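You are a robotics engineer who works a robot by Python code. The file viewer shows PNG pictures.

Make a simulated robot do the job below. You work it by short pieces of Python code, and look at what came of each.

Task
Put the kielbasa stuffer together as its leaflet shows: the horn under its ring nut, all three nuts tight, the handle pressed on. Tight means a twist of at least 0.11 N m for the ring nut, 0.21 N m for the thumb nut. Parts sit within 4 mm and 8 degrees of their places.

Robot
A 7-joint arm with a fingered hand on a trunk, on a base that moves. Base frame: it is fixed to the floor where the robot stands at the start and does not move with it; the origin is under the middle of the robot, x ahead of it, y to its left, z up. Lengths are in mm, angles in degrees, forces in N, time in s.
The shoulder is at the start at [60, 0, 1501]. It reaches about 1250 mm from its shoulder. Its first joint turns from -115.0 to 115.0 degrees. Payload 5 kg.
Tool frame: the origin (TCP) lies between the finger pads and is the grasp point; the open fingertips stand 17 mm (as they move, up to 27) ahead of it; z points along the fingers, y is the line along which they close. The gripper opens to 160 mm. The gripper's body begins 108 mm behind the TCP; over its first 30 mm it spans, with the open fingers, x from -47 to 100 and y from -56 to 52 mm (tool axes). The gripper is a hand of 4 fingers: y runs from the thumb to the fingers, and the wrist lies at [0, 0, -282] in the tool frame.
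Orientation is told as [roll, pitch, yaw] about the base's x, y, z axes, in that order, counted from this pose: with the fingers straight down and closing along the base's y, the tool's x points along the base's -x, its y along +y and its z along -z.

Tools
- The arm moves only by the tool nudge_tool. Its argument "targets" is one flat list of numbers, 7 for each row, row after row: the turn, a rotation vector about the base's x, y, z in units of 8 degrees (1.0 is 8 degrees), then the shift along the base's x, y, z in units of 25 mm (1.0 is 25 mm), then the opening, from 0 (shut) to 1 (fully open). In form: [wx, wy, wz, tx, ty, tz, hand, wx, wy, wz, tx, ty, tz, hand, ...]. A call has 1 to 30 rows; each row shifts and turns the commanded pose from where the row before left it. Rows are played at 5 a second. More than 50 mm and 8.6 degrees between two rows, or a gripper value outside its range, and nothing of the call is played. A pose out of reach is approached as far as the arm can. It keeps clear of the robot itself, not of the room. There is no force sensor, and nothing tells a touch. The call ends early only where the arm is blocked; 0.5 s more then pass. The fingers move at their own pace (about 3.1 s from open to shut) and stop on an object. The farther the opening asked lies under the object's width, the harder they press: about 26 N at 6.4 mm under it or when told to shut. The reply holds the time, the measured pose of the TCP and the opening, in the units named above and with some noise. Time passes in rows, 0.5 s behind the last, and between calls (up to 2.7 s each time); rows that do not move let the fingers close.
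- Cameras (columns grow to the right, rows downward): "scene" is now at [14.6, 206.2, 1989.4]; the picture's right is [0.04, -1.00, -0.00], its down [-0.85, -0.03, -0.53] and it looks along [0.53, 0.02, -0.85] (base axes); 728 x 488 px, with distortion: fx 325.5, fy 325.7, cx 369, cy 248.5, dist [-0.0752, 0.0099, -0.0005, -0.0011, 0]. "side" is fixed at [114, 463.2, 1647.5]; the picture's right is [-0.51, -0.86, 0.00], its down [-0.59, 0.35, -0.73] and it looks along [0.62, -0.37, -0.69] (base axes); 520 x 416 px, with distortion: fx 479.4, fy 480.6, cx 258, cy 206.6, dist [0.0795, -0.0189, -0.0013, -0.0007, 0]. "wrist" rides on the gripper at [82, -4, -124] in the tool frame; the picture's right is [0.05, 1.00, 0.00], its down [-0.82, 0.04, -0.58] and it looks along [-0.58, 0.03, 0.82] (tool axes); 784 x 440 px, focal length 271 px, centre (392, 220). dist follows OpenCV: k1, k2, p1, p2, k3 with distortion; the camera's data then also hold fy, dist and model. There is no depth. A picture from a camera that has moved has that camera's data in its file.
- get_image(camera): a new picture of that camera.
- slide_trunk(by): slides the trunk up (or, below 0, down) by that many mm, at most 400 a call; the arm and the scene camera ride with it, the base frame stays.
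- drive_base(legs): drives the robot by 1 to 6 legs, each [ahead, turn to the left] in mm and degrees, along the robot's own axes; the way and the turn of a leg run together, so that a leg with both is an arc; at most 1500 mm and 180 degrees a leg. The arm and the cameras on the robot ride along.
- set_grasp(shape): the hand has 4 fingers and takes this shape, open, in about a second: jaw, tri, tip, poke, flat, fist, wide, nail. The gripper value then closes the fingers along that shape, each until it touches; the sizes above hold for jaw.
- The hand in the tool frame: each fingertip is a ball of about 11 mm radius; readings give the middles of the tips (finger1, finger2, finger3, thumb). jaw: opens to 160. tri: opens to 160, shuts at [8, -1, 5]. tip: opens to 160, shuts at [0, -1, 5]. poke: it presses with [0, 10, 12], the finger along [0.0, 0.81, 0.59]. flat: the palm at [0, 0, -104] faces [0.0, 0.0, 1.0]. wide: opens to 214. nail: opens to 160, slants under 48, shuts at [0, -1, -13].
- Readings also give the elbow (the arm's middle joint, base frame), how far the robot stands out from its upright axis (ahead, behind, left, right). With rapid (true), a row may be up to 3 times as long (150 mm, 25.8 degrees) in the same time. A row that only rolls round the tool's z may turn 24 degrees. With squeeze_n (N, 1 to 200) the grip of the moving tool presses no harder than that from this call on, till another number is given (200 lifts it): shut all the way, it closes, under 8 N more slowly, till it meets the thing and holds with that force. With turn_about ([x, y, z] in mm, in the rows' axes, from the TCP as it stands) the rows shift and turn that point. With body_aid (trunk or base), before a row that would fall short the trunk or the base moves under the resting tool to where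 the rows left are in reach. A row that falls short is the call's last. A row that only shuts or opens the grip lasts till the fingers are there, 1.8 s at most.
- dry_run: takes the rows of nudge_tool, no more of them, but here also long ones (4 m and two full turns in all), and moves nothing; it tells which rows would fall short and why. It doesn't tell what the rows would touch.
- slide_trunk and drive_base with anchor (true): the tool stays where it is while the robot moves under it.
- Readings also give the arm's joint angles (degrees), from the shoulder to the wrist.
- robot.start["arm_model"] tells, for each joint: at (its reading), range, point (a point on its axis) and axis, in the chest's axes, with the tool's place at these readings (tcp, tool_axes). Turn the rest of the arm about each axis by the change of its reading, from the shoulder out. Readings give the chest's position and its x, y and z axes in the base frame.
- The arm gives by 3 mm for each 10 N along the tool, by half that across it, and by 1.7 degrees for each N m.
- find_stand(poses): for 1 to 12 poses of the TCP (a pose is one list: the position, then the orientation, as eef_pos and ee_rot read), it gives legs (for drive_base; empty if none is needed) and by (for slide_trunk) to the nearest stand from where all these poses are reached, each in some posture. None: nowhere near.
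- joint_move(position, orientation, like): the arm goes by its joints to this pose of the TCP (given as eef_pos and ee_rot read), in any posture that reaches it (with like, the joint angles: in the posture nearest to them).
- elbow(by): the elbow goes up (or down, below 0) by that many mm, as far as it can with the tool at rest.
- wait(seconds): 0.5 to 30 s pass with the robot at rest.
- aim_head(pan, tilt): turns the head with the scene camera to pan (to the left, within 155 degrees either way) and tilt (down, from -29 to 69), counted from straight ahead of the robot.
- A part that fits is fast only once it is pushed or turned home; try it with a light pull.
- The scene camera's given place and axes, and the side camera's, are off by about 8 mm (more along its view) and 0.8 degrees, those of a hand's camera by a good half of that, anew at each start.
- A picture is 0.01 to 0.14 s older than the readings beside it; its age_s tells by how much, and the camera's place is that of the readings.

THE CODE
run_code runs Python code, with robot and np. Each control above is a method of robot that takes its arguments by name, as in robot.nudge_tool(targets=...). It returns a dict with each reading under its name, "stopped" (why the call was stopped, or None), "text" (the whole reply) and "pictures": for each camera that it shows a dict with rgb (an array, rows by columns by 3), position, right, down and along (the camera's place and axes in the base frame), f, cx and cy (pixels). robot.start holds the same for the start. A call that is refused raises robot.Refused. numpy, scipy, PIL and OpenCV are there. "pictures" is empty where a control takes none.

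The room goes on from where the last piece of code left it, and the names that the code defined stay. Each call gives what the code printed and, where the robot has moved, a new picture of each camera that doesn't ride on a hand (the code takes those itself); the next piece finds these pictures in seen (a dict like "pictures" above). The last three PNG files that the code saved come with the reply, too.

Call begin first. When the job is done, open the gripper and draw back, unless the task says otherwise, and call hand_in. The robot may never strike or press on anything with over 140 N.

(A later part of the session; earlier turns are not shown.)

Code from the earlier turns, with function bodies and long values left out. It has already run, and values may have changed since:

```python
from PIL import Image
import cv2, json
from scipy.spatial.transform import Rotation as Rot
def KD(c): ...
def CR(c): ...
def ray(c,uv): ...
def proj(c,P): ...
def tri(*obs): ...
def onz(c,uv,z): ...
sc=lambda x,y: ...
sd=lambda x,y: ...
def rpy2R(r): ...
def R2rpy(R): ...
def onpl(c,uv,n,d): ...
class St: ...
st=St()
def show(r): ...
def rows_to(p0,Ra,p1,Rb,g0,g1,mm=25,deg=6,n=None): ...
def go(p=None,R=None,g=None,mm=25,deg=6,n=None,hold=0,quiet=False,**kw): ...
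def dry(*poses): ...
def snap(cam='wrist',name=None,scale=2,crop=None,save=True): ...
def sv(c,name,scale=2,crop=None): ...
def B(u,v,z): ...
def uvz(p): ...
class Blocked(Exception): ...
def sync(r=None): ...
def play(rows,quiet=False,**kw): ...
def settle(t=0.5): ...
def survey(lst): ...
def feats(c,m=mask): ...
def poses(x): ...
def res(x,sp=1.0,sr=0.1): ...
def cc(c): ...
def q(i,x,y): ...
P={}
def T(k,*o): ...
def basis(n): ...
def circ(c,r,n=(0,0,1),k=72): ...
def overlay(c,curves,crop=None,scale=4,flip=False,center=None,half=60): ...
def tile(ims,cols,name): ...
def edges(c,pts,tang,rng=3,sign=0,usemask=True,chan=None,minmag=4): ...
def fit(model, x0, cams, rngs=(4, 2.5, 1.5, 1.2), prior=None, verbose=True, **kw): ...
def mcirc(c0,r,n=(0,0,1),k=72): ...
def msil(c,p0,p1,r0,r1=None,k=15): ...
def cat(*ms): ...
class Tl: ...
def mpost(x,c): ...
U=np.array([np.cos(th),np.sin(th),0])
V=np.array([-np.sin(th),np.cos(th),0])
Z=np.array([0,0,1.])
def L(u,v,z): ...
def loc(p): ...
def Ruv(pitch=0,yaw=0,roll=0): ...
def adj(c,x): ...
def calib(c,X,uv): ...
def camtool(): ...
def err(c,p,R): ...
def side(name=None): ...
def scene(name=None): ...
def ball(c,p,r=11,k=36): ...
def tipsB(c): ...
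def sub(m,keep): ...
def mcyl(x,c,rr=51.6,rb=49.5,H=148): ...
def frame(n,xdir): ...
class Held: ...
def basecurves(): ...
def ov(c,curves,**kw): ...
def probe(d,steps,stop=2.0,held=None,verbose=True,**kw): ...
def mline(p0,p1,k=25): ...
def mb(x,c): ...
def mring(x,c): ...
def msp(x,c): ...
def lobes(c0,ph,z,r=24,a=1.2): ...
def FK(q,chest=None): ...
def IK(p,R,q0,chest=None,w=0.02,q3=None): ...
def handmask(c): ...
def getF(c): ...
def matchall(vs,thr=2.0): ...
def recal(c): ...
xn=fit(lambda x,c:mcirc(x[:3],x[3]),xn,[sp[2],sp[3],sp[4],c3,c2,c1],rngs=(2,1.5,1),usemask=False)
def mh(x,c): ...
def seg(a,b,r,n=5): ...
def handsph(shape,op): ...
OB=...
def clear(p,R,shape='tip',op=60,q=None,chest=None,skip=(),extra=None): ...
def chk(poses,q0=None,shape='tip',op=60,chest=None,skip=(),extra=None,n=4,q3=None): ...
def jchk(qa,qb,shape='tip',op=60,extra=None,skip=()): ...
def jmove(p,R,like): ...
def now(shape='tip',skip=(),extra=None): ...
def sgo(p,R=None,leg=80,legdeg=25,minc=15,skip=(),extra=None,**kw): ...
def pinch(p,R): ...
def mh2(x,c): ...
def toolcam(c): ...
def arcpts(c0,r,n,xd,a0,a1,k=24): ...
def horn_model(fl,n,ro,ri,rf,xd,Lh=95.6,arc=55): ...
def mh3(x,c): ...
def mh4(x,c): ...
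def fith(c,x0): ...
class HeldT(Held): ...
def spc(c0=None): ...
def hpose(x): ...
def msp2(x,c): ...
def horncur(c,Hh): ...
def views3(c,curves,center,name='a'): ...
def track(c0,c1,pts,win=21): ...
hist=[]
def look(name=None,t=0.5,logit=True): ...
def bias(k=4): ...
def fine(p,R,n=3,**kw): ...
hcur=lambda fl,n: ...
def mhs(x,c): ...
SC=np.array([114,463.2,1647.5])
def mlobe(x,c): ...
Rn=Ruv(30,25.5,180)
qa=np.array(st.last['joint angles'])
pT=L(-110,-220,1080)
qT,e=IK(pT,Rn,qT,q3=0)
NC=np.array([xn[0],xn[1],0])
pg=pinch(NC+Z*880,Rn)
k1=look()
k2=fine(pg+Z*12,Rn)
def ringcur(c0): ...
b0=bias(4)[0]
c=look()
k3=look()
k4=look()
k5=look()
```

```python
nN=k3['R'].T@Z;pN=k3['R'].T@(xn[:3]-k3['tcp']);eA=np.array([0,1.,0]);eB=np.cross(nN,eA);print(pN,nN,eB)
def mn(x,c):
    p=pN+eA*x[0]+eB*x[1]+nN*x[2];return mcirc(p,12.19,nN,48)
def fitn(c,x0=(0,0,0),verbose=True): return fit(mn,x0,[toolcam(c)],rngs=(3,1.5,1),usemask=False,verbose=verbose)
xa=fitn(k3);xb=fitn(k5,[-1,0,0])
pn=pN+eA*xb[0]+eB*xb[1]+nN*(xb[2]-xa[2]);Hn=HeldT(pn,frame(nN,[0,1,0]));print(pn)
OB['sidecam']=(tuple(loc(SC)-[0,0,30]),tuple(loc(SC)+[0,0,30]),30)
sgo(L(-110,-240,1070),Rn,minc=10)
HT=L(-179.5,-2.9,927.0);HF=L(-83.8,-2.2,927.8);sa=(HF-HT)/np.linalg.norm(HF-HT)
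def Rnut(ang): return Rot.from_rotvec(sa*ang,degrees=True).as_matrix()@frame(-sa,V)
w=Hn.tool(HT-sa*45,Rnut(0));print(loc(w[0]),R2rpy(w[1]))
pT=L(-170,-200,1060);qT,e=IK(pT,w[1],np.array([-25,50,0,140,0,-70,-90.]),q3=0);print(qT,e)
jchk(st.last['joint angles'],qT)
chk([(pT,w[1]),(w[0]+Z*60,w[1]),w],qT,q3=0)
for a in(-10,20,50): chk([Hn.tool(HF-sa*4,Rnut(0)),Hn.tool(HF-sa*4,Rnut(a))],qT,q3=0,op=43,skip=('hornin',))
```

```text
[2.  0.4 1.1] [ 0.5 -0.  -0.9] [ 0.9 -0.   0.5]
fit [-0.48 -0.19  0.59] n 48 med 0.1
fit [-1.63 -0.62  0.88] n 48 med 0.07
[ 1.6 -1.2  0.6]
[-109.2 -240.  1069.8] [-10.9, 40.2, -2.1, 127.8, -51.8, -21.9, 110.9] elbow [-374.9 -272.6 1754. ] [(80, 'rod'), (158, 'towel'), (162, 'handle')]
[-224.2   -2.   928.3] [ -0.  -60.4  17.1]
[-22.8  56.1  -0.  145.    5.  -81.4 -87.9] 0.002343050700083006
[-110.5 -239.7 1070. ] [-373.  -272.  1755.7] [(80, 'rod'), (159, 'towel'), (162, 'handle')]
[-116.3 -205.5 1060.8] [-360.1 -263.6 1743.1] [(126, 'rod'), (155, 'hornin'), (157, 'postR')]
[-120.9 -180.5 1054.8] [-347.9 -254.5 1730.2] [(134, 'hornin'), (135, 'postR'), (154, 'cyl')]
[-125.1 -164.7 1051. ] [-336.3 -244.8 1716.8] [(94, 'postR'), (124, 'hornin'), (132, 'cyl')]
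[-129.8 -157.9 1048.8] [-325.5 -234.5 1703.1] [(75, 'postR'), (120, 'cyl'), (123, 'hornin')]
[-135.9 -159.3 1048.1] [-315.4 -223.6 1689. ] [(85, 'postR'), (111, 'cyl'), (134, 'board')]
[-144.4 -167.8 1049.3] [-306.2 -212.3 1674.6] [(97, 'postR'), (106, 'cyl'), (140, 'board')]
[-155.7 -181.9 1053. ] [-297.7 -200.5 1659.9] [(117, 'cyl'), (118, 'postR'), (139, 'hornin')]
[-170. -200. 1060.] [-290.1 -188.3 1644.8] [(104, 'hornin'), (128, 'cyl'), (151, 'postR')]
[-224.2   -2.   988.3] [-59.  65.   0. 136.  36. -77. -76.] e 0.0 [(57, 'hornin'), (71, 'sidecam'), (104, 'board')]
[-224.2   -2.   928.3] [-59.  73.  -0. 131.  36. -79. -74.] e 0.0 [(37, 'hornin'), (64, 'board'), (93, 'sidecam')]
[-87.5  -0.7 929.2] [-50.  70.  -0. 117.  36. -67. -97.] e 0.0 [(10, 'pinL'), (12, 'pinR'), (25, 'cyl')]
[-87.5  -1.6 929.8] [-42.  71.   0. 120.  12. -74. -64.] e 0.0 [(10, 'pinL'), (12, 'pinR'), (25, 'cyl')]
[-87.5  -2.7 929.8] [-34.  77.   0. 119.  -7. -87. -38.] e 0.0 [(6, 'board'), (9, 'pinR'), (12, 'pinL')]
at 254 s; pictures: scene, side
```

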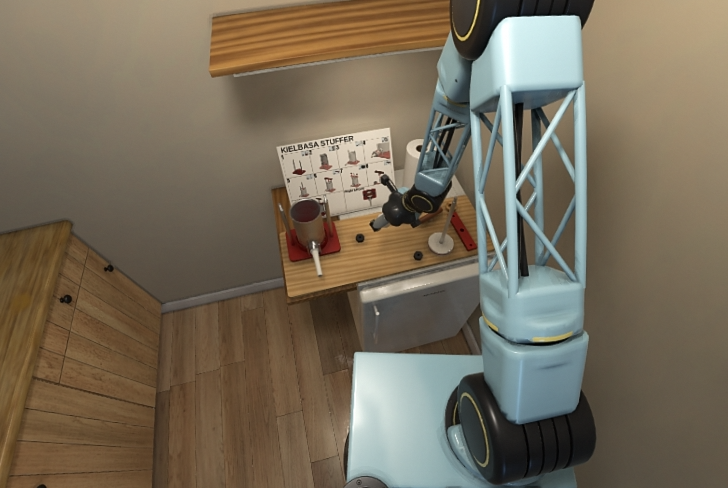

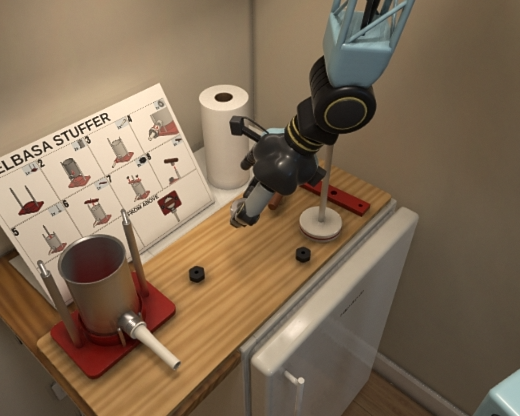

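```python
pT=L(-150,-190,1055);qT,e=IK(pT,w[1],qT,q3=0);print(qT,e)
jmove(pT,w[1],qT)
c=look();fitn(c,xb)
sgo(L(-215,-90,1020),minc=10);sgo(w[0]+Z*50,minc=10);sgo(w[0],minc=10,mm=12)
m1=fine(*w);xc_=fitn(m1,xb)
def nutcur(c):
    p,R=Hn.at(c);n=R[:,2];return [np.vstack([circ(p,12.2,n,24),circ(p,22,n,36)]),circ(p-n*18,23.5,n,36)]
Image.fromarray(ov(m1,nutcur(m1)+[circ(HT,8.3,sa,24)],crop=(310,120,510,300),scale=5)).save('a.png')
```

```text
[-24.1  56.    0.  142.3   6.2 -78.6 -87.8] 0.0005780835464962768
t 268.2 pos [598.8, 207.5, 1054.3] rot [-0.4, -60.3, 17.1] open 42.2 err [-0.1 -1.2 -0.7] [-0.2  0.  -0.4] stop None q [-25.6, 56.0, -1.1, 142.3, 6.8, -78.3, -86.7]
fit [-2.67 -0.09  2.09] n 46 med 0.19
[-216.7  -90.6 1020.3] [-35.3, 63.3, 8.4, 143.3, 22.8, -87.4, -86.9] elbow [-284.3  -82.1 1590.5] [(82, 'hornin'), (130, 'board'), (149, 'fridge')]
[-224.4   -0.6  976.9] [-41.9, 68.6, 14.7, 135.2, 33.0, -87.0, -89.7] elbow [-296.4  -18.1 1544.9] [(47, 'hornin'), (93, 'board'), (130, 'fridge')]
[-224.5   -1.9  927.6] [-42.3, 74.8, 13.3, 130.7, 31.1, -88.4, -88.6] elbow [-283.5  -10.7 1490.1] [(34, 'hornin'), (49, 'board'), (86, 'fridge')]
fine [-224.55   -0.76  928.93] err [ 0.36 -1.22 -0.64] [-0.13 -0.04  0.16] bias [-0.74 -1.13 -0.37] [-0.11  0.01  0.02]
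fit [-2.58 -0.23  3.01] n 46 med 0.15
at 277 s; pictures: scene, side, a.png
```

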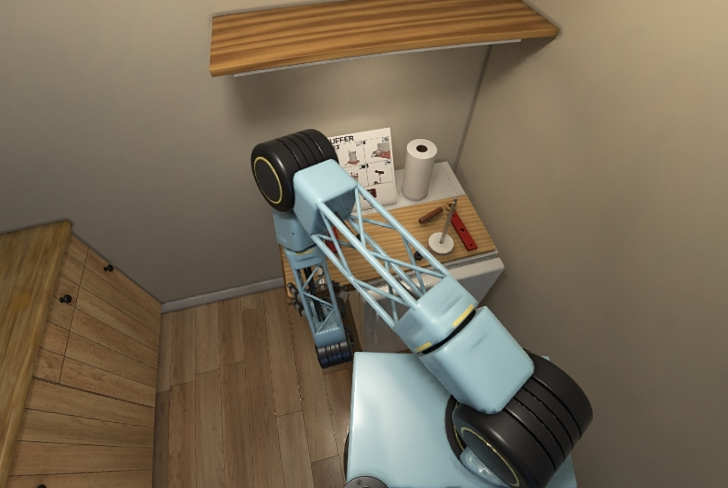

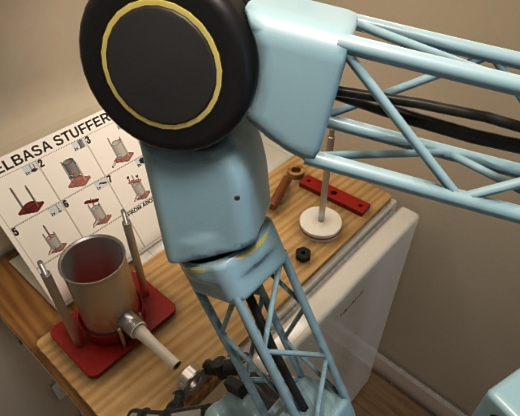

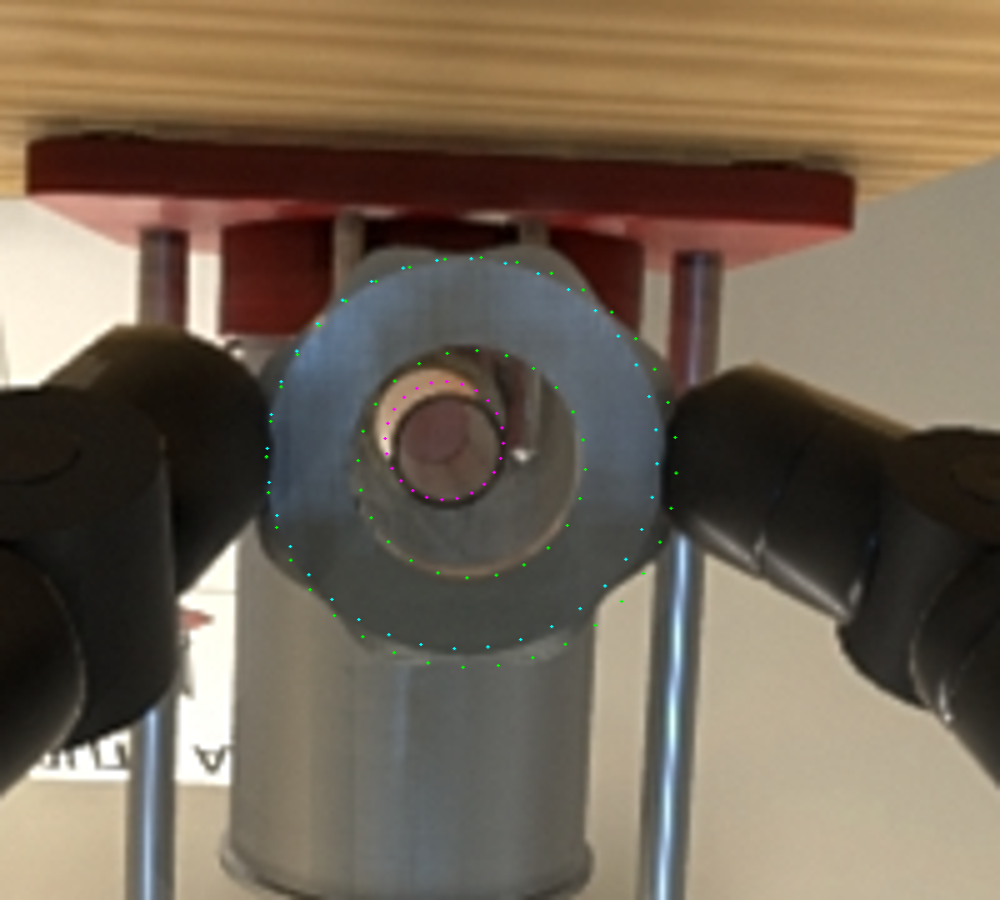

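```python
pn=pN+eA*-2.4+eB*-0.3+nN*0.5;Hn=HeldT(pn,frame(nN,[0,1,0]))
HT=L(-179.5,-2.9,927.7);sa=(HF-HT)/np.linalg.norm(HF-HT)
bp,bw=bias(4)
def cmd(p,R): return p-bp,Rot.from_rotvec(-bw,degrees=True).as_matrix()@R
go(*cmd(*Hn.tool(HT-sa*22,Rnut(0))),mm=6,quiet=True);m2=look();D2=side()
go(*cmd(*Hn.tool(HT+sa*0,Rnut(0))),mm=4,quiet=True);m3=look()
go(*cmd(*Hn.tool(HT+sa*45,Rnut(0))),mm=5,quiet=True);m4=look();D4=side()
for c in(m2,m3,m4): print(loc(Hn.at(c)[0]),fitn(c,xc_,False))
tile([ov(c,nutcur(c)[:1]+[circ(HT,8.3,sa,24)],crop=(350,160,460,270),scale=4.6) for c in (m2,m3,m4)]+[ov(D,cv,center=Hn.at(c)[0],half=25,scale=10) for D,c,cv in((D2,m2,[]),(D2,m2,nutcur(m2)),(D4,m4,nutcur(m4)))],3,'a')
```

```text
[-201.6   -2.6  929.3] [-2.6 -0.2  3. ]
[-178.5   -2.2  928.1] [-2.5 -0.2  3.2]
[-135.6   -2.4  928. ] [-1.9 -1.   5. ]
at 284 s; pictures: scene, side, a.png
```

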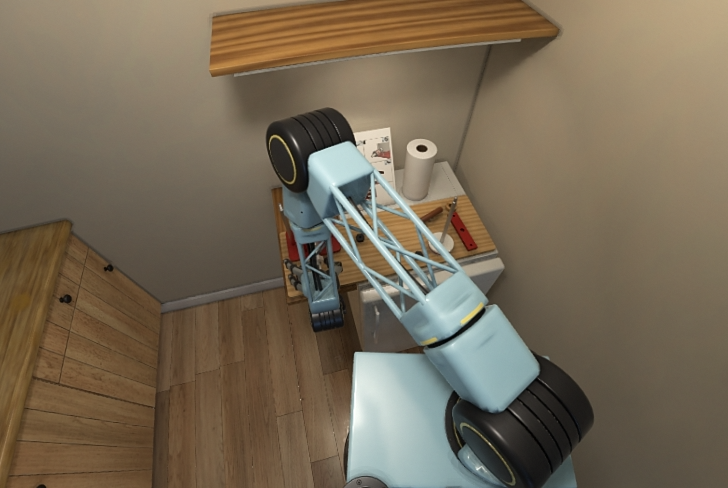

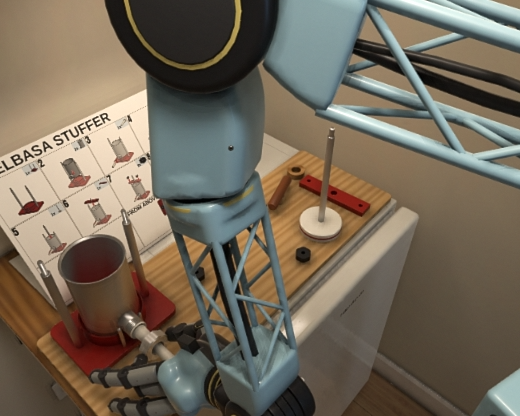

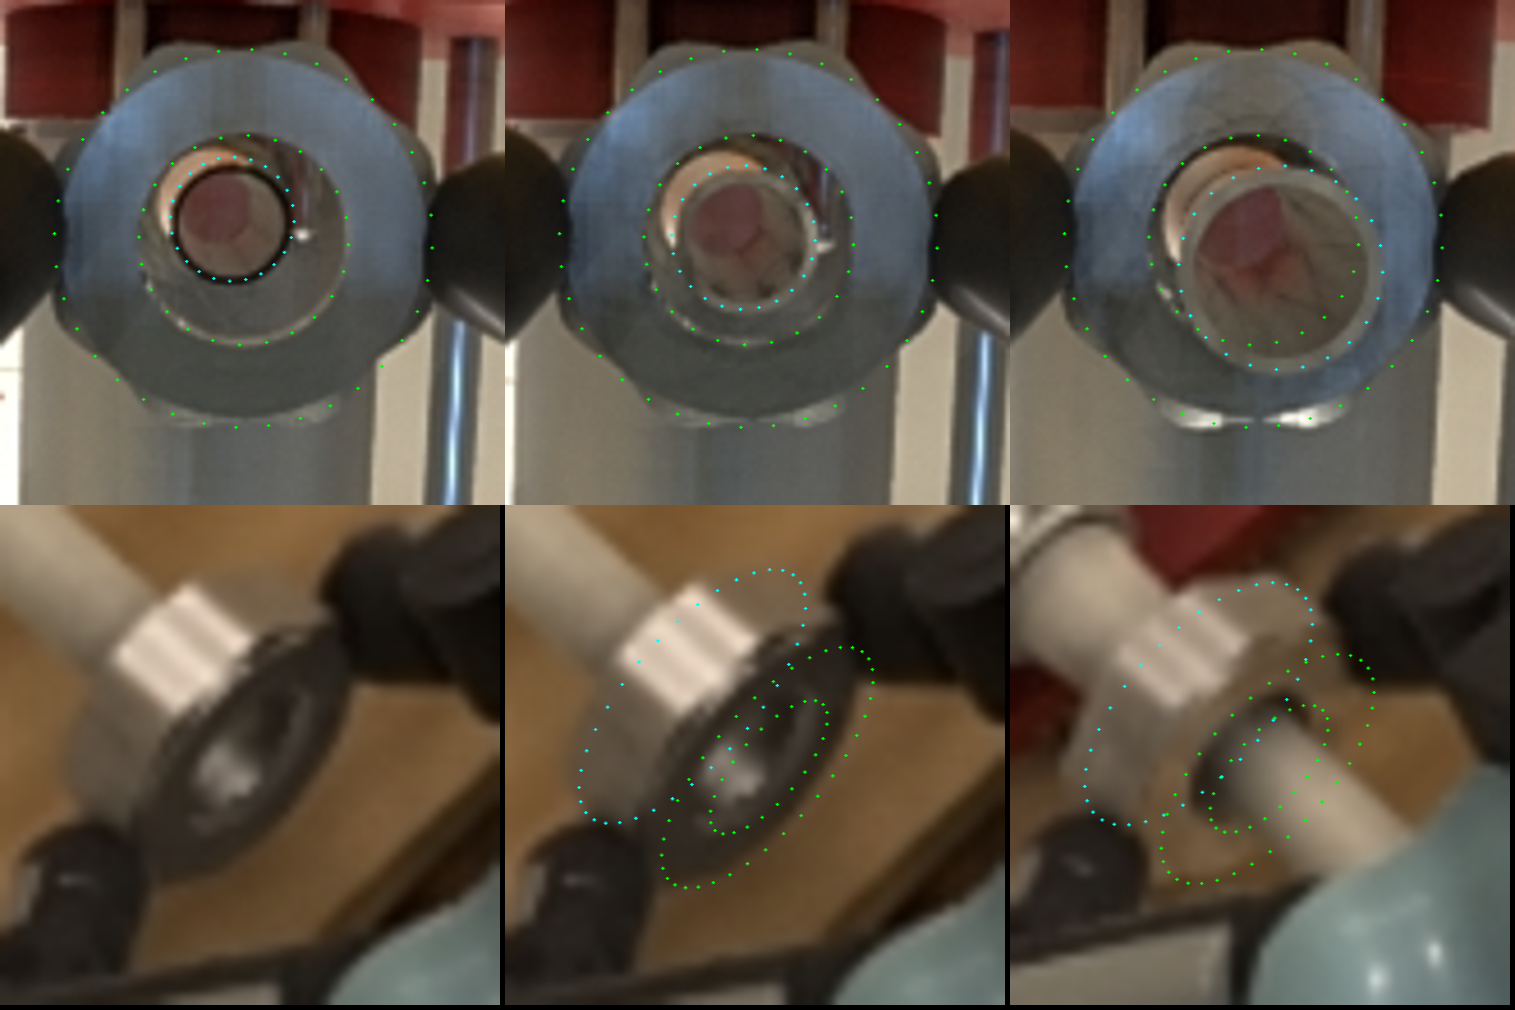

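```python
bp,bw=bias(6);print(bp,bw)
def axp(u): return HF+sa*((u-loc(HF)[0])/(sa@U))
ms=[]
for u in [-115,-108,-104,-101,-99,-97,-95,-93,-91,-89]:
    go(*cmd(*Hn.tool(axp(u),Rnut(-8))),mm=3,deg=3,quiet=True);c=look();lag=-(c['bp']-bp);ms.append(c)
    with np.printoptions(precision=2): print(u,'nut',loc(Hn.at(c)[0]),'lag',np.array([lag@U,lag@V,lag[2]]),c['bw']-bw,c['open'])
    if lag@U>2.0: break
ucur=u;Dn=side()
tile([ov(c,nutcur(c)[:1],crop=(345,160,475,290),scale=4) for c in (ms[0],ms[-1])]+[ov(Dn,[],center=HF,half=26,scale=10)],3,'a')
```

```text
[-0.7 -0.8  0.1] [ 0.   0.1 -0.1]
-115 nut [-114.56   -1.33  927.3 ] lag [-0.44 -1.09  0.46] [0.07 0.1  0.11] 42.0
-108 nut [-107.59   -2.16  928.02] lag [-0.41 -0.21 -0.25] [0.06 0.08 0.09] 42.0
-104 nut [-103.63   -2.03  927.41] lag [-0.37 -0.32  0.37] [0.05 0.09 0.08] 42.0
-101 nut [-100.88   -1.29  928.96] lag [-0.11 -1.04 -1.18] [0.06 0.01 0.05] 42.0
-99 nut [-99.55  -1.15 927.69] lag [ 0.56 -1.16  0.09] [0.04 0.07 0.09] 42.0
-97 nut [-97.1   -1.49 927.81] lag [ 0.1  -0.81 -0.03] [ 0.07  0.04 -0.  ] 42.1
-95 nut [-97.55  -1.39 928.33] lag [ 2.55 -0.89 -0.54] [0.01 0.15 0.07] 42.2
at 293 s; pictures: scene, side, a.png
```

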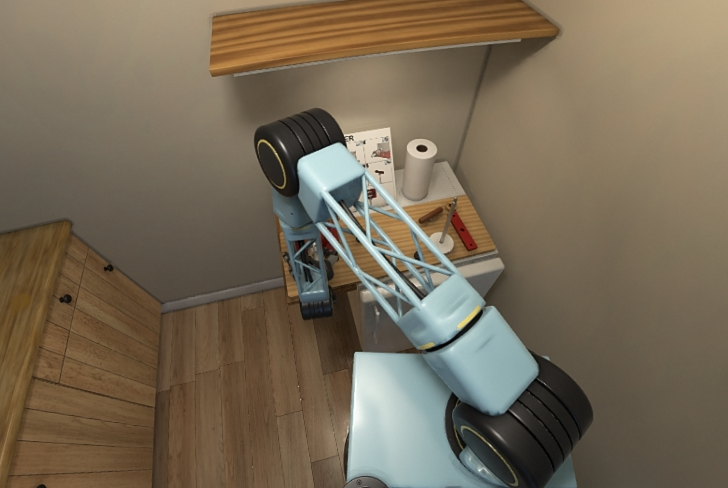

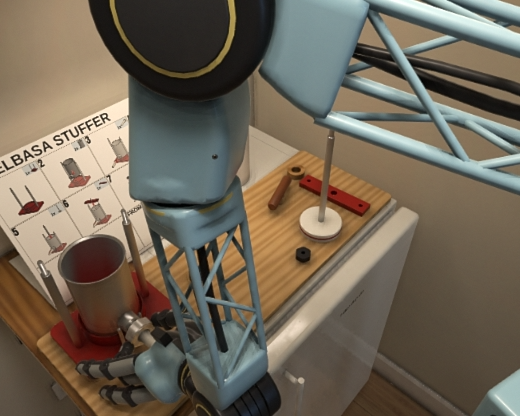

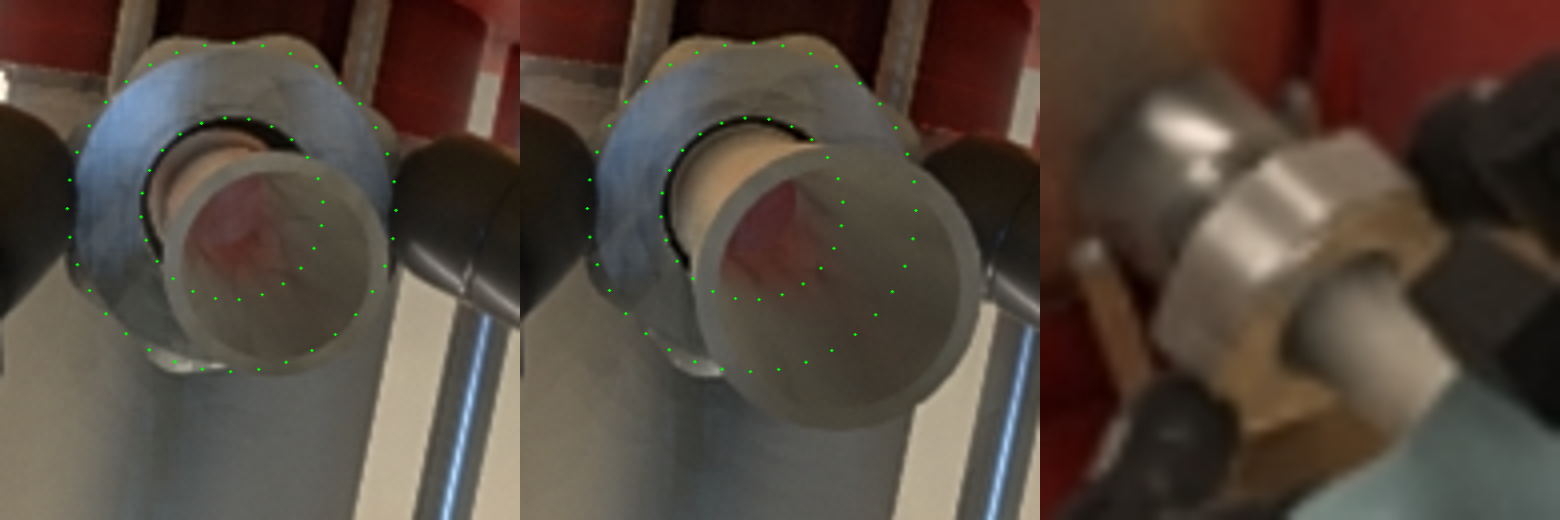

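```python
def path(poses,g=None,hold=0,**kw):
    g=st.g if g is None else g;p,R=st.p,st.R;rows=[]
    for p1,R1 in poses:
        rows+=rows_to(p,R,p1,R1,g,g,40,8);p,R=np.array(p1,float),R1
    return play(rows+[[0]*6+[g]]*hold,True,**kw)
def rep(c,tag=''):
    lag=-(c['bp']-bp);w_=c['bw']-bw
    with np.printoptions(precision=2): print(tag,'nut',loc(Hn.at(c)[0]),'lag',np.array([lag@U,lag@V,lag[2]]),'rot',np.array([w_@U,w_@V,w_[2]]),c['open'],now(skip=('hornin','pinL','pinR'))[:2])
ms=[]
for a0,a1 in((-8,10),(10,28),(28,44)):
    path([cmd(*Hn.tool(axp(-95.3),Rnut(a))) for a in np.linspace(a0,a1,6)[1:]]);c=look();rep(c,a1);ms.append(c)
for u in(-97,-99,-100.5):
    go(*cmd(*Hn.tool(axp(u),Rnut(44))),mm=2,quiet=True);c=look();rep(c,u)
ms.append(c)
tile([ov(c,nutcur(c)[:1],crop=(345,160,475,290),scale=3) for c in ms],4,'a')
```

```text
10 nut [-96.37  -2.09 927.68] lag [ 1.08 -0.2   0.12] rot [-0.32 -0.15  0.17] 42.8 [(34, 'cyl'), (34, 'plate')]
28 nut [-96.11  -1.73 927.17] lag [ 0.82 -0.56  0.62] rot [-0.18 -0.19  0.15] 42.8 [(25, 'plate'), (32, 'cyl')]
44 nut [-95.84  -1.52 927.66] lag [ 0.54 -0.76  0.13] rot [0.03 0.12 0.17] 42.8 [(14, 'board'), (19, 'plate')]
-97 nut [-97.17  -1.9  927.45] lag [ 0.17 -0.4   0.33] rot [0.04 0.   0.13] 42.8 [(14, 'board'), (20, 'plate')]
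-99 nut [-98.9   -1.95 926.37] lag [-0.1  -0.36  1.42] rot [0.09 0.04 0.13] 42.8 [(12, 'board'), (20, 'plate')]
-100.5 nut [-99.68  -1.34 926.77] lag [-0.83 -0.98  1.01] rot [0.1  0.07 0.16] 42.2 [(13, 'board'), (21, 'plate')]
at 302 s; pictures: scene, side, a.png
```

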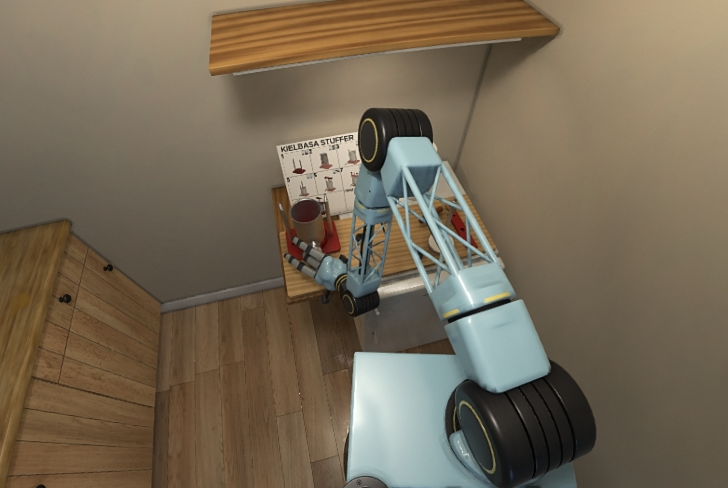

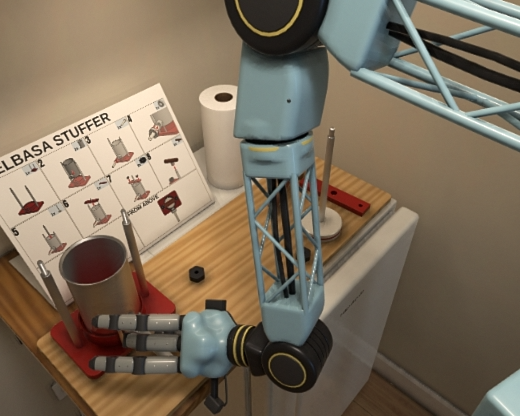

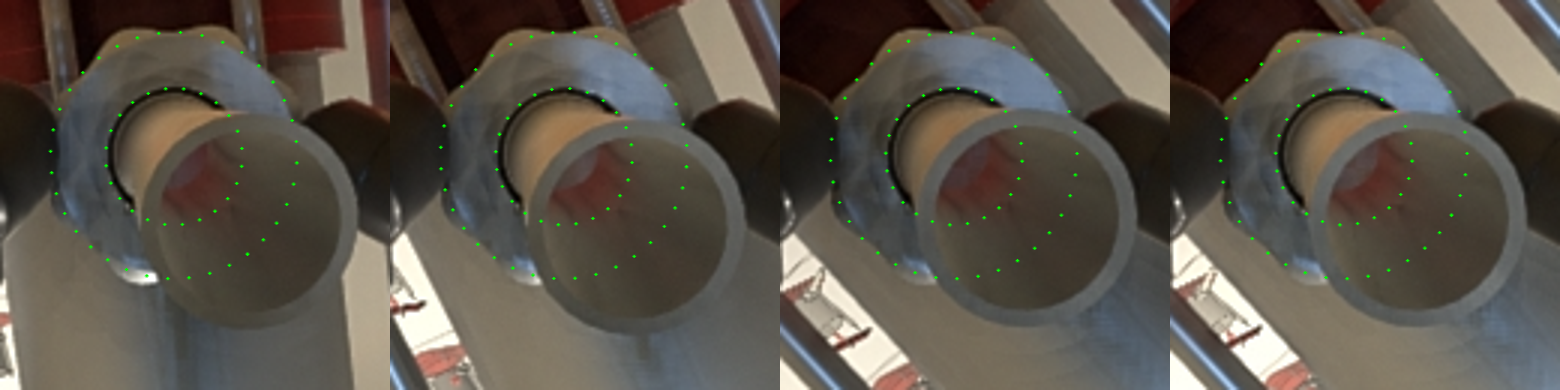

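```python
def mtip(x,c): return cat(arcpts(L(*x[:3]),8.3,sa,Z,0,345,36))
for c in hist[-7:]:
    x=fit(mtip,loc(HT),[c],rngs=(5,3,1.5,1),usemask=False,verbose=False,minmag=2);print(loc(Hn.at(c)[0]),'tip',x,'tip in tool',c['R'].T@(L(*x)-c['tcp']))
a,b=hist[-4],hist[-1]
tile([ov(c,[],crop=(250,100,550,340),scale=2.5) for c in (a,b)],2,'a')
ga,gb=[cv2.cvtColor(c['rgb'],cv2.COLOR_RGB2GRAY) for c in(a,b)]
sv(np.dstack([ga,gb,gb]),'b',2)
```

```text
[-97.6  -1.4 928.3] tip [-180.7   -1.9  928.2] tip in tool [ 43.9  -1.9 -71.3]
[-96.4  -2.1 927.7] tip [-180.    -2.   927.7] tip in tool [ 43.8  -1.1 -71.9]
[-96.1  -1.7 927.2] tip [-179.9   -2.2  927.6] tip in tool [ 43.5  -1.4 -72.2]
[-95.8  -1.5 927.7] tip [-174.9   -2.2  928.5] tip in tool [ 41.2  -1.5 -68.1]
[-97.2  -1.9 927.5] tip [-180.8   -2.2  927.9] tip in tool [ 43.9  -1.4 -71.8]
[-98.9  -2.  926.4] tip [-182.3   -2.2  927. ] tip in tool [ 43.7  -1.3 -71.6]
[-99.7  -1.3 926.8] tip [-177.7   -2.2  928.2] tip in tool [ 40.3  -1.2 -67.5]
at 302 s; pictures: a.png, b.png
```

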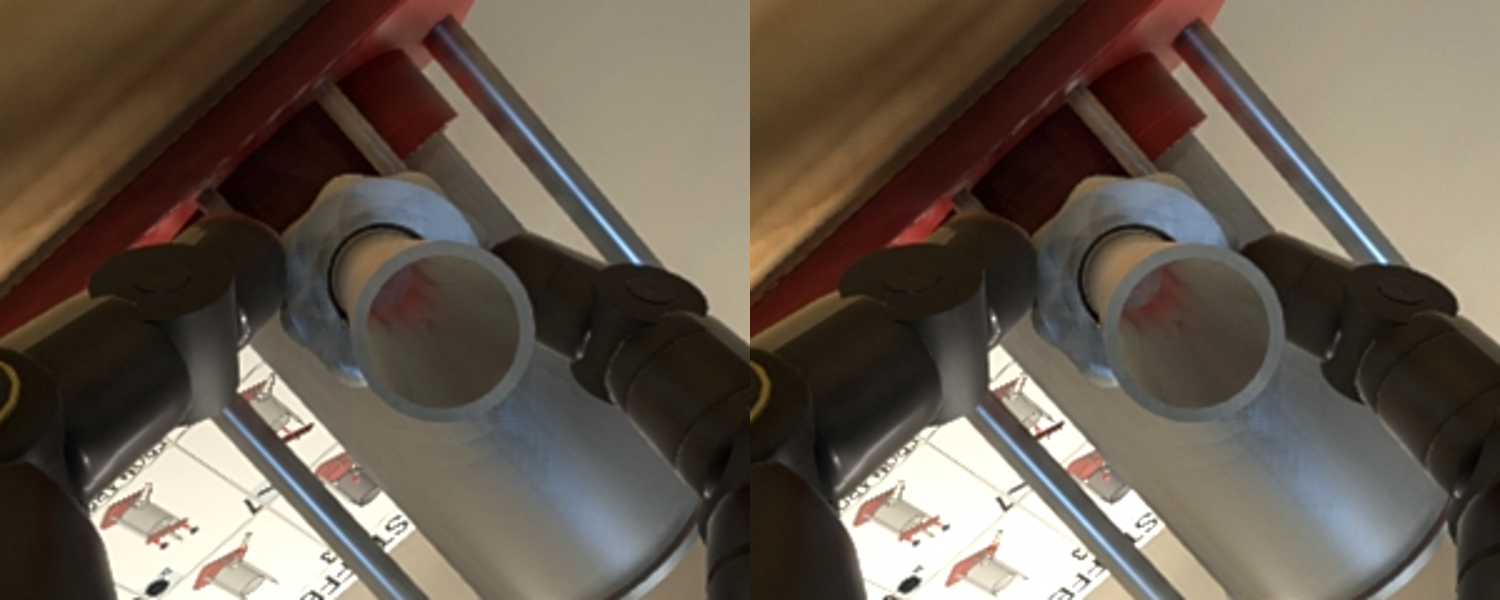

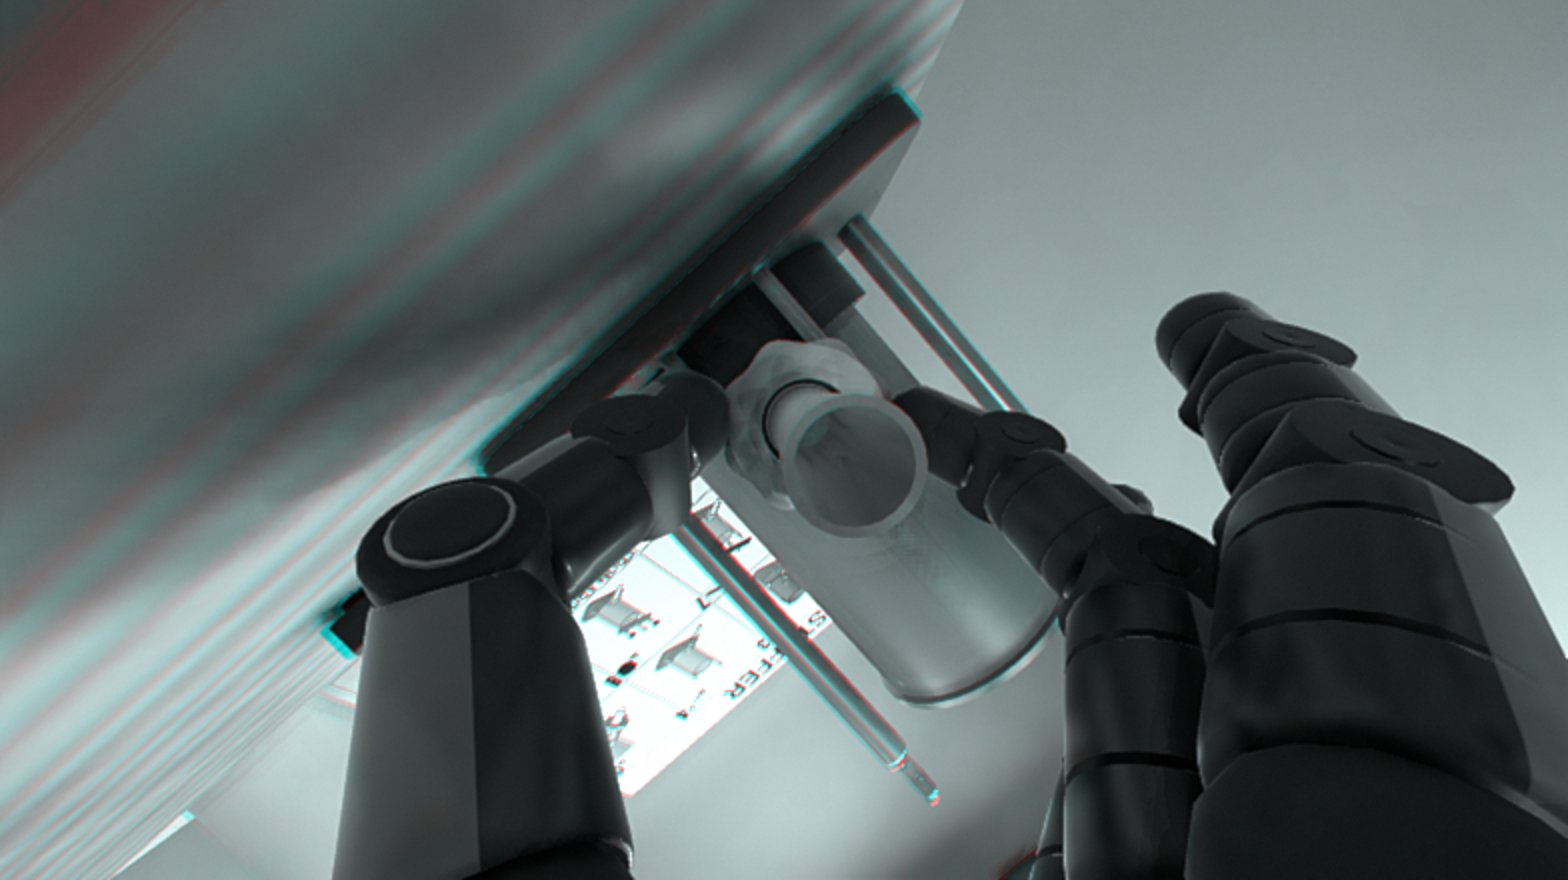

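```python
def tilt(c):
    def m(x,c): return msil(c,L(0,x[0],1000),L(0,x[0]+x[1]*0.45,1045),49.8,k=14)
    x=fit(m,[-1,0],[c],rngs=(5,2.5,1.5),usemask=False,verbose=False,minmag=2)
    def m2(x,c): return msil(c,L(0.7,-72.4+x[0],1010),L(0.7,-72.4+x[0],1075),6.9,k=12)
    y=fit(m2,[0],[c],rngs=(3,1.5),usemask=False,verbose=False,minmag=2)
    return x[0]+x[1]*0.22-y[0],np.degrees(x[1]/100),y[0]
go(*cmd(*Hn.tool(axp(-97.3),Rnut(44))),mm=1.5,quiet=True);c=look();rep(c);print(tilt(c))
for c in hist[-9:]: print(np.round(tilt(c),2))
turned=52
def stroke(u,a0=-1,a1=44,inc=15,F=8,du=0.3,verbose=True,lim=1.8):
    global turned
    go(g=0.36,quiet=True)
    path([cmd(*Hn.tool(axp(u),Rnut(a))) for a in np.linspace(a1,a0,8)[1:]])
    go(g=0.2,hold=2,quiet=True,squeeze_n=F);c=look();t0=tilt(c);out=[c];s='%4d open %.1f t0 %.1f |'%(turned,c['open'],t0[0])
    A=np.linspace(a0,a1,int(round((a1-a0)/inc))+1)
    for x0,x1 in zip(A[:-1],A[1:]):
        path([cmd(*Hn.tool(axp(u+du*(a-a0)/(a1-a0)),Rnut(a))) for a in np.linspace(x0,x1,5)[1:]]);c=look();t=tilt(c);out.append(c);turned+=x1-x0
        w_=(c['bw']-bw)@U;s+=' %.1f rot %.2f op %.1f |'%(t[0],w_,c['open'])
        if abs(t[0]-t0[0])>lim and x1<a1 or w_<-0.5:
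            print(s,'<<< stop at',x1);return out,x1
    print(s,loc(Hn.at(c)[0]));return out,None
o,stp=stroke(-97.3)
tile([ov(c,[],crop=(320,150,540,370),scale=1.75) for c in o],4,'a')
```

```text
nut [-98.09  -1.61 926.78] lag [ 0.78 -0.69  1.01] rot [0.02 0.11 0.14] 42.4 [(13, 'board'), (21, 'plate')]
(np.float64(-0.9435485339250256), np.float64(-0.4255456265448041), np.float64(0.19968239194939624))
[-0.9  0.6  0.3]
[-0.6 -0.1  0.5]
[-0.6  0.5 -0.5]
[-1.2  0.4  0.6]
[-0.1 -0.1  0.2]
[-0.2 -0.6 -0.1]
[-0.8 -0.5 -0.3]
[-1.1 -0.7  0.7]
[-0.9 -0.4  0.2]
  52 open 44.1 t0 -0.6 | -0.2 rot -0.39 op 44.2 | -0.3 rot -0.06 op 44.2 | -0.9 rot -0.19 op 44.5 | [-96.6  -2.  926.5]
at 314 s; pictures: scene, side, a.png
```

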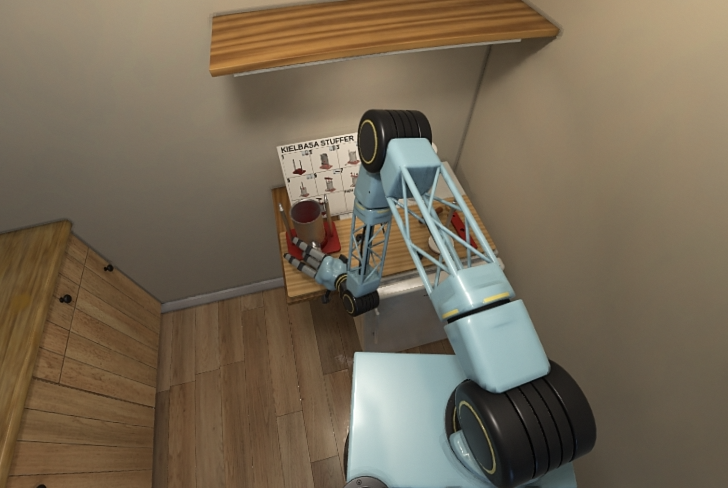

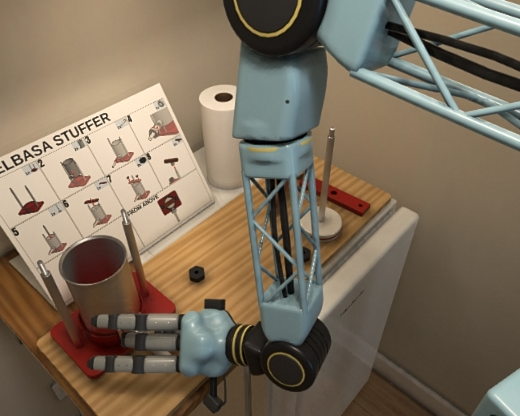

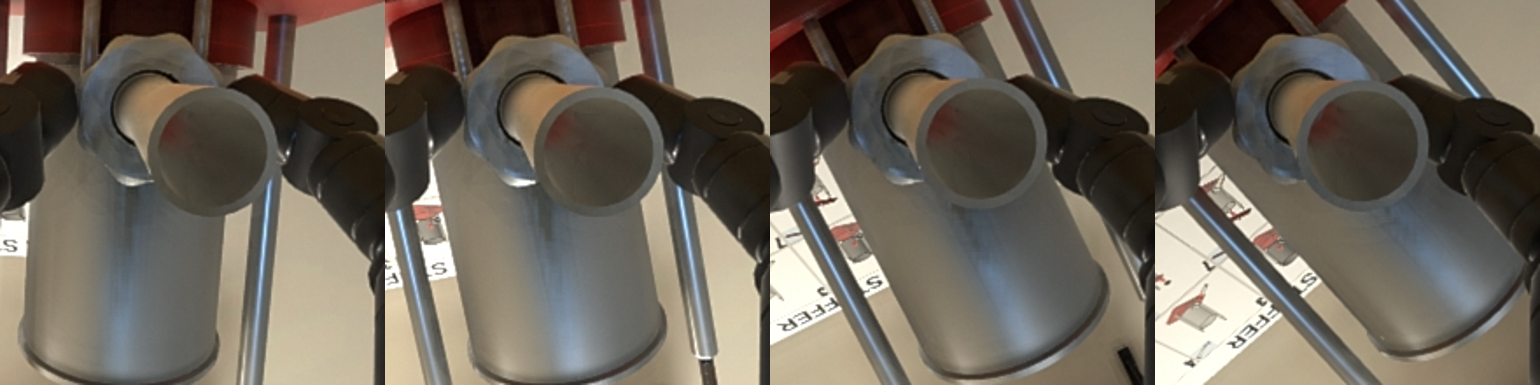

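```python
def mph(x,c):
    t=np.radians(np.r_[np.linspace(-50,65,30),np.linspace(110,175,16)]);r=23.0+1.25*np.cos(8*(t-np.radians(x[2]+22.5)))
    c0=pN+eA*x[0]+eB*x[1]-nN*2;p=c0+np.outer(r*np.cos(t),eB)-np.outer(r*np.sin(t),eA)
    dr=-10*np.sin(8*(t-np.radians(x[2]+22.5)));tg=np.outer(dr*np.cos(t)-r*np.sin(t),eB)-np.outer(dr*np.sin(t)+r*np.cos(t),eA)
    return p,tg/np.linalg.norm(tg,axis=1,keepdims=True)
def phase(c,x0=(-2.2,-0.3,0)):
    tc=toolcam(c);best=None
    for ph in(-15,0,15):
        x=fit(mph,[x0[0],x0[1],ph],[tc],rngs=(3,1.5,1),usemask=False,verbose=False,minmag=2)
        e,n,ok=edges(tc,*mph(x,tc),rng=1.5,usemask=False,minmag=2);d=np.abs(((proj(tc,mph(x,tc)[0])-e)*n).sum(1));sc_=(np.where(ok,np.minimum(d,1),1)).mean()
        if best is None or sc_<best[0]: best=(sc_,x)
    x=best[1];x[2]=(x[2]+22.5)%45-22.5;return x,best[0]
print([phase(c) for c in o])
def stroke(u,a0=-1,a1=44,inc=15,F=8,du=0.3,lim=1.8):
    global turned,acur
    go(g=0.36,quiet=True)
    path([cmd(*Hn.tool(axp(u),Rnut(a))) for a in np.linspace(acur,a0,8)[1:]])
    go(g=0.2,hold=2,quiet=True,squeeze_n=F);c=look();t0=tilt(c);p0=phase(c)[0][2];out=[c];s='%4d op %.1f t %.1f ph %.0f |'%(turned,c['open'],t0[0],p0)
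    A=np.linspace(a0,a1,int(round((a1-a0)/inc))+1)
    for x0,x1 in zip(A[:-1],A[1:]):
        path([cmd(*Hn.tool(axp(u+du*(a-a0)/(a1-a0)),Rnut(a))) for a in np.linspace(x0,x1,5)[1:]]);c=look();t=tilt(c);ph=phase(c)[0][2];out.append(c);turned+=x1-x0;acur=x1
        w_=(c['bw']-bw)@U;s+=' t %.1f ph %.0f rot %.2f op %.1f |'%(t[0],ph,w_,c['open'])
        if abs(t[0]-t0[0])>lim or abs(ph-p0)>5 or w_<-0.7:
            print(s,'<<< stop at',x1);return out,x1
    print(s,loc(Hn.at(c)[0]));return out,None
acur=44;un=-97.0
for k in range(6):
    o,stp=stroke(un);un+=0.3
    if stp is not None: break
tile([ov(toolcam(c),[mph(phase(c)[0],c)[0]],crop=(330,150,480,300),scale=2.5) for c in o],4,'a')
```

```text
[(array([-0.8, -0.1,  4.6]), np.float64(0.4557117581236337)), (array([-0.6, -0.4,  4.4]), np.float64(0.47750186137600137)), (array([-0.6,  0.1,  4.1]), np.float64(0.4794203839706367)), (array([-0.8,  0. ,  3.2]), np.float64(0.45274302176242015))]
  97 op 43.0 t -0.6 ph 4 | t -0.3 ph 5 rot -0.37 op 42.0 | t -0.4 ph 5 rot -0.40 op 41.9 | t -0.8 ph 5 rot -0.46 op 41.8 | [-97.3  -2.  927. ]
 142 op 44.7 t -0.5 ph 5 | t -0.6 ph 5 rot -0.43 op 44.4 | t -0.9 ph 5 rot -0.45 op 44.4 | t -1.1 ph 5 rot -0.50 op 44.4 | [-96.1  -2.1 926. ]
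 187 op 44.4 t -1.3 ph 5 | t -0.4 ph 6 rot -0.20 op 44.1 | t -0.6 ph 6 rot -0.46 op 44.2 | t -0.4 ph 5 rot -0.12 op 44.1 | [-95.9  -2.6 926.8]
 232 op 42.8 t -0.1 ph 6 | t -0.2 ph 5 rot -0.33 op 43.5 | t -0.2 ph 5 rot -0.52 op 43.5 | t -0.9 ph 5 rot -0.41 op 43.6 | [-95.5  -3.  926.6]
 277 op 43.0 t -0.6 ph 5 | t -0.5 ph 6 rot -0.32 op 43.1 | t -0.7 ph 6 rot -0.43 op 43.3 | t -1.0 ph 6 rot -0.35 op 43.4 | [-94.5  -1.9 925.2]
 322 op 43.6 t -0.6 ph 6 | t -0.6 ph 6 rot -0.32 op 43.6 | t -0.8 ph 6 rot -0.47 op 43.5 | t -1.0 ph 5 rot -0.59 op 43.5 | [-94.5  -2.7 926.5]
at 378 s; pictures: scene, side, a.png
```

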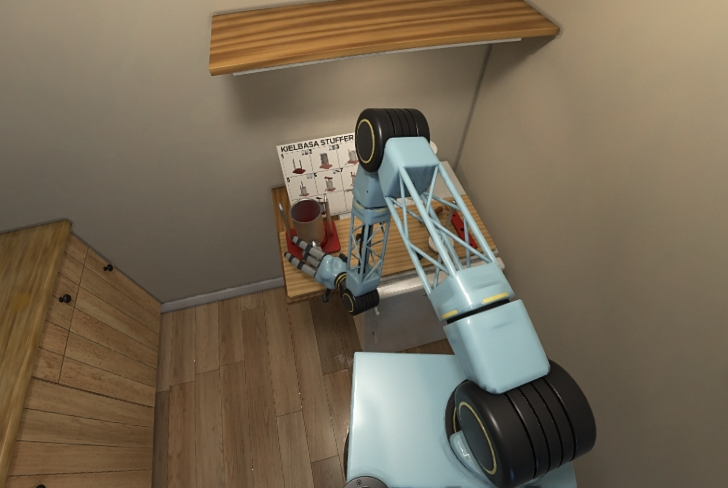

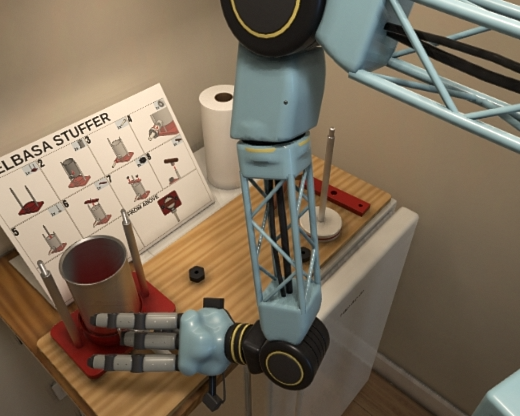

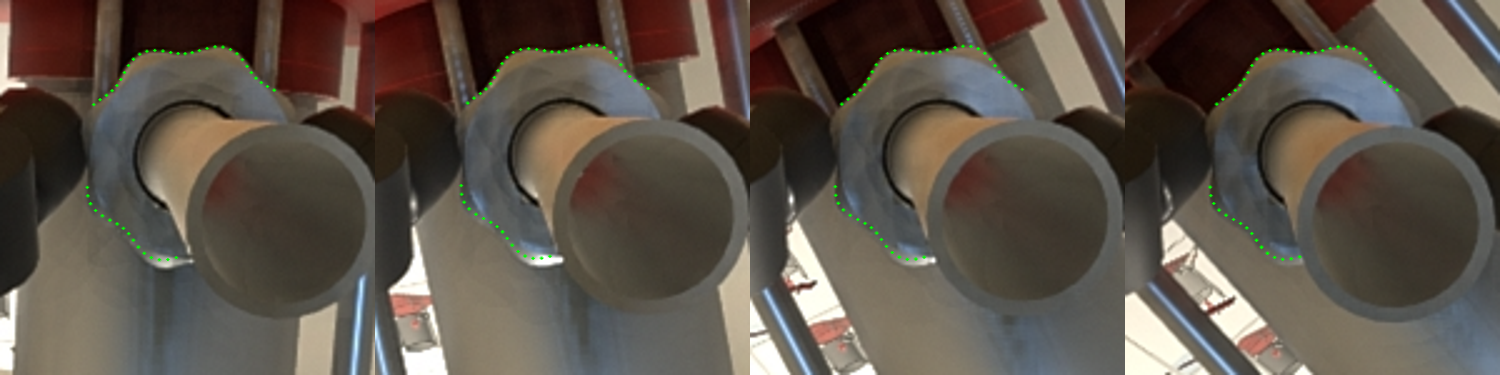

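```python
def inspect(name='a'):
    global acur
    go(g=0.42,quiet=True)
    path([cmd(*Hn.tool(axp(un),Rnut(a))) for a in np.linspace(acur,0,8)[1:]]);acur=0
    p0,R0_=st.p.copy(),st.R.copy()
    go(p0-sa*15+Z*40,mm=10,quiet=True);go(L(-105,-2,1000),Ruv(10,0),mm=12,deg=5,quiet=True);c=look()
    return c,p0,R0_
print(chk([(st.p,Ruv(60)),(L(-110,-2,967),Ruv(60)),(L(-130,-2,975),Ruv(30))],op=67))
go(g=0.42,quiet=True)
path([cmd(*Hn.tool(axp(un),Rnut(a))) for a in np.linspace(acur,0,8)[1:]]);acur=0
p0,R0_=st.p.copy(),st.R.copy();n0=look();Dn2=side()
go(p0-sa*10+Z*45,mm=10,quiet=True);go(L(-105,-2,985),Ruv(38),mm=10,deg=5,quiet=True);n1=look();print(st.last['joint angles'])
cur=[circ(axp(-95),21.6,sa,36),circ(axp(-95),12.2,sa,24),circ(HT,8.3,sa,24),np.array([P['pinR'],P['pinL']])]
tile([ov(n1,cur,center=axp(-115),half=(60,75),scale=5),ov(Dn2,[],center=HF,half=26,scale=10),ov(Dn,[],center=HF,half=26,scale=10)],3,'a')
```

```text
[-110.   -2.  967.] [-37.  66.  12. 124.  28. -74. -95.] e 0.0 [(-3, 'hornin'), (22, 'pinL'), (25, 'pinR')]
[-130.   -2.  975.] [ -34.   53.   11.  122.   42.  -30. -111.] e 0.0 [(15, 'hornin'), (41, 'pinL'), (45, 'pinR')]
[ -34.    52.7   11.   122.2   41.5  -29.9 -110.9]
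[-34.9, 54.3, 10.1, 122.1, 35.2, -38.4, -105.0]
at 385 s; pictures: scene, side, a.png
```

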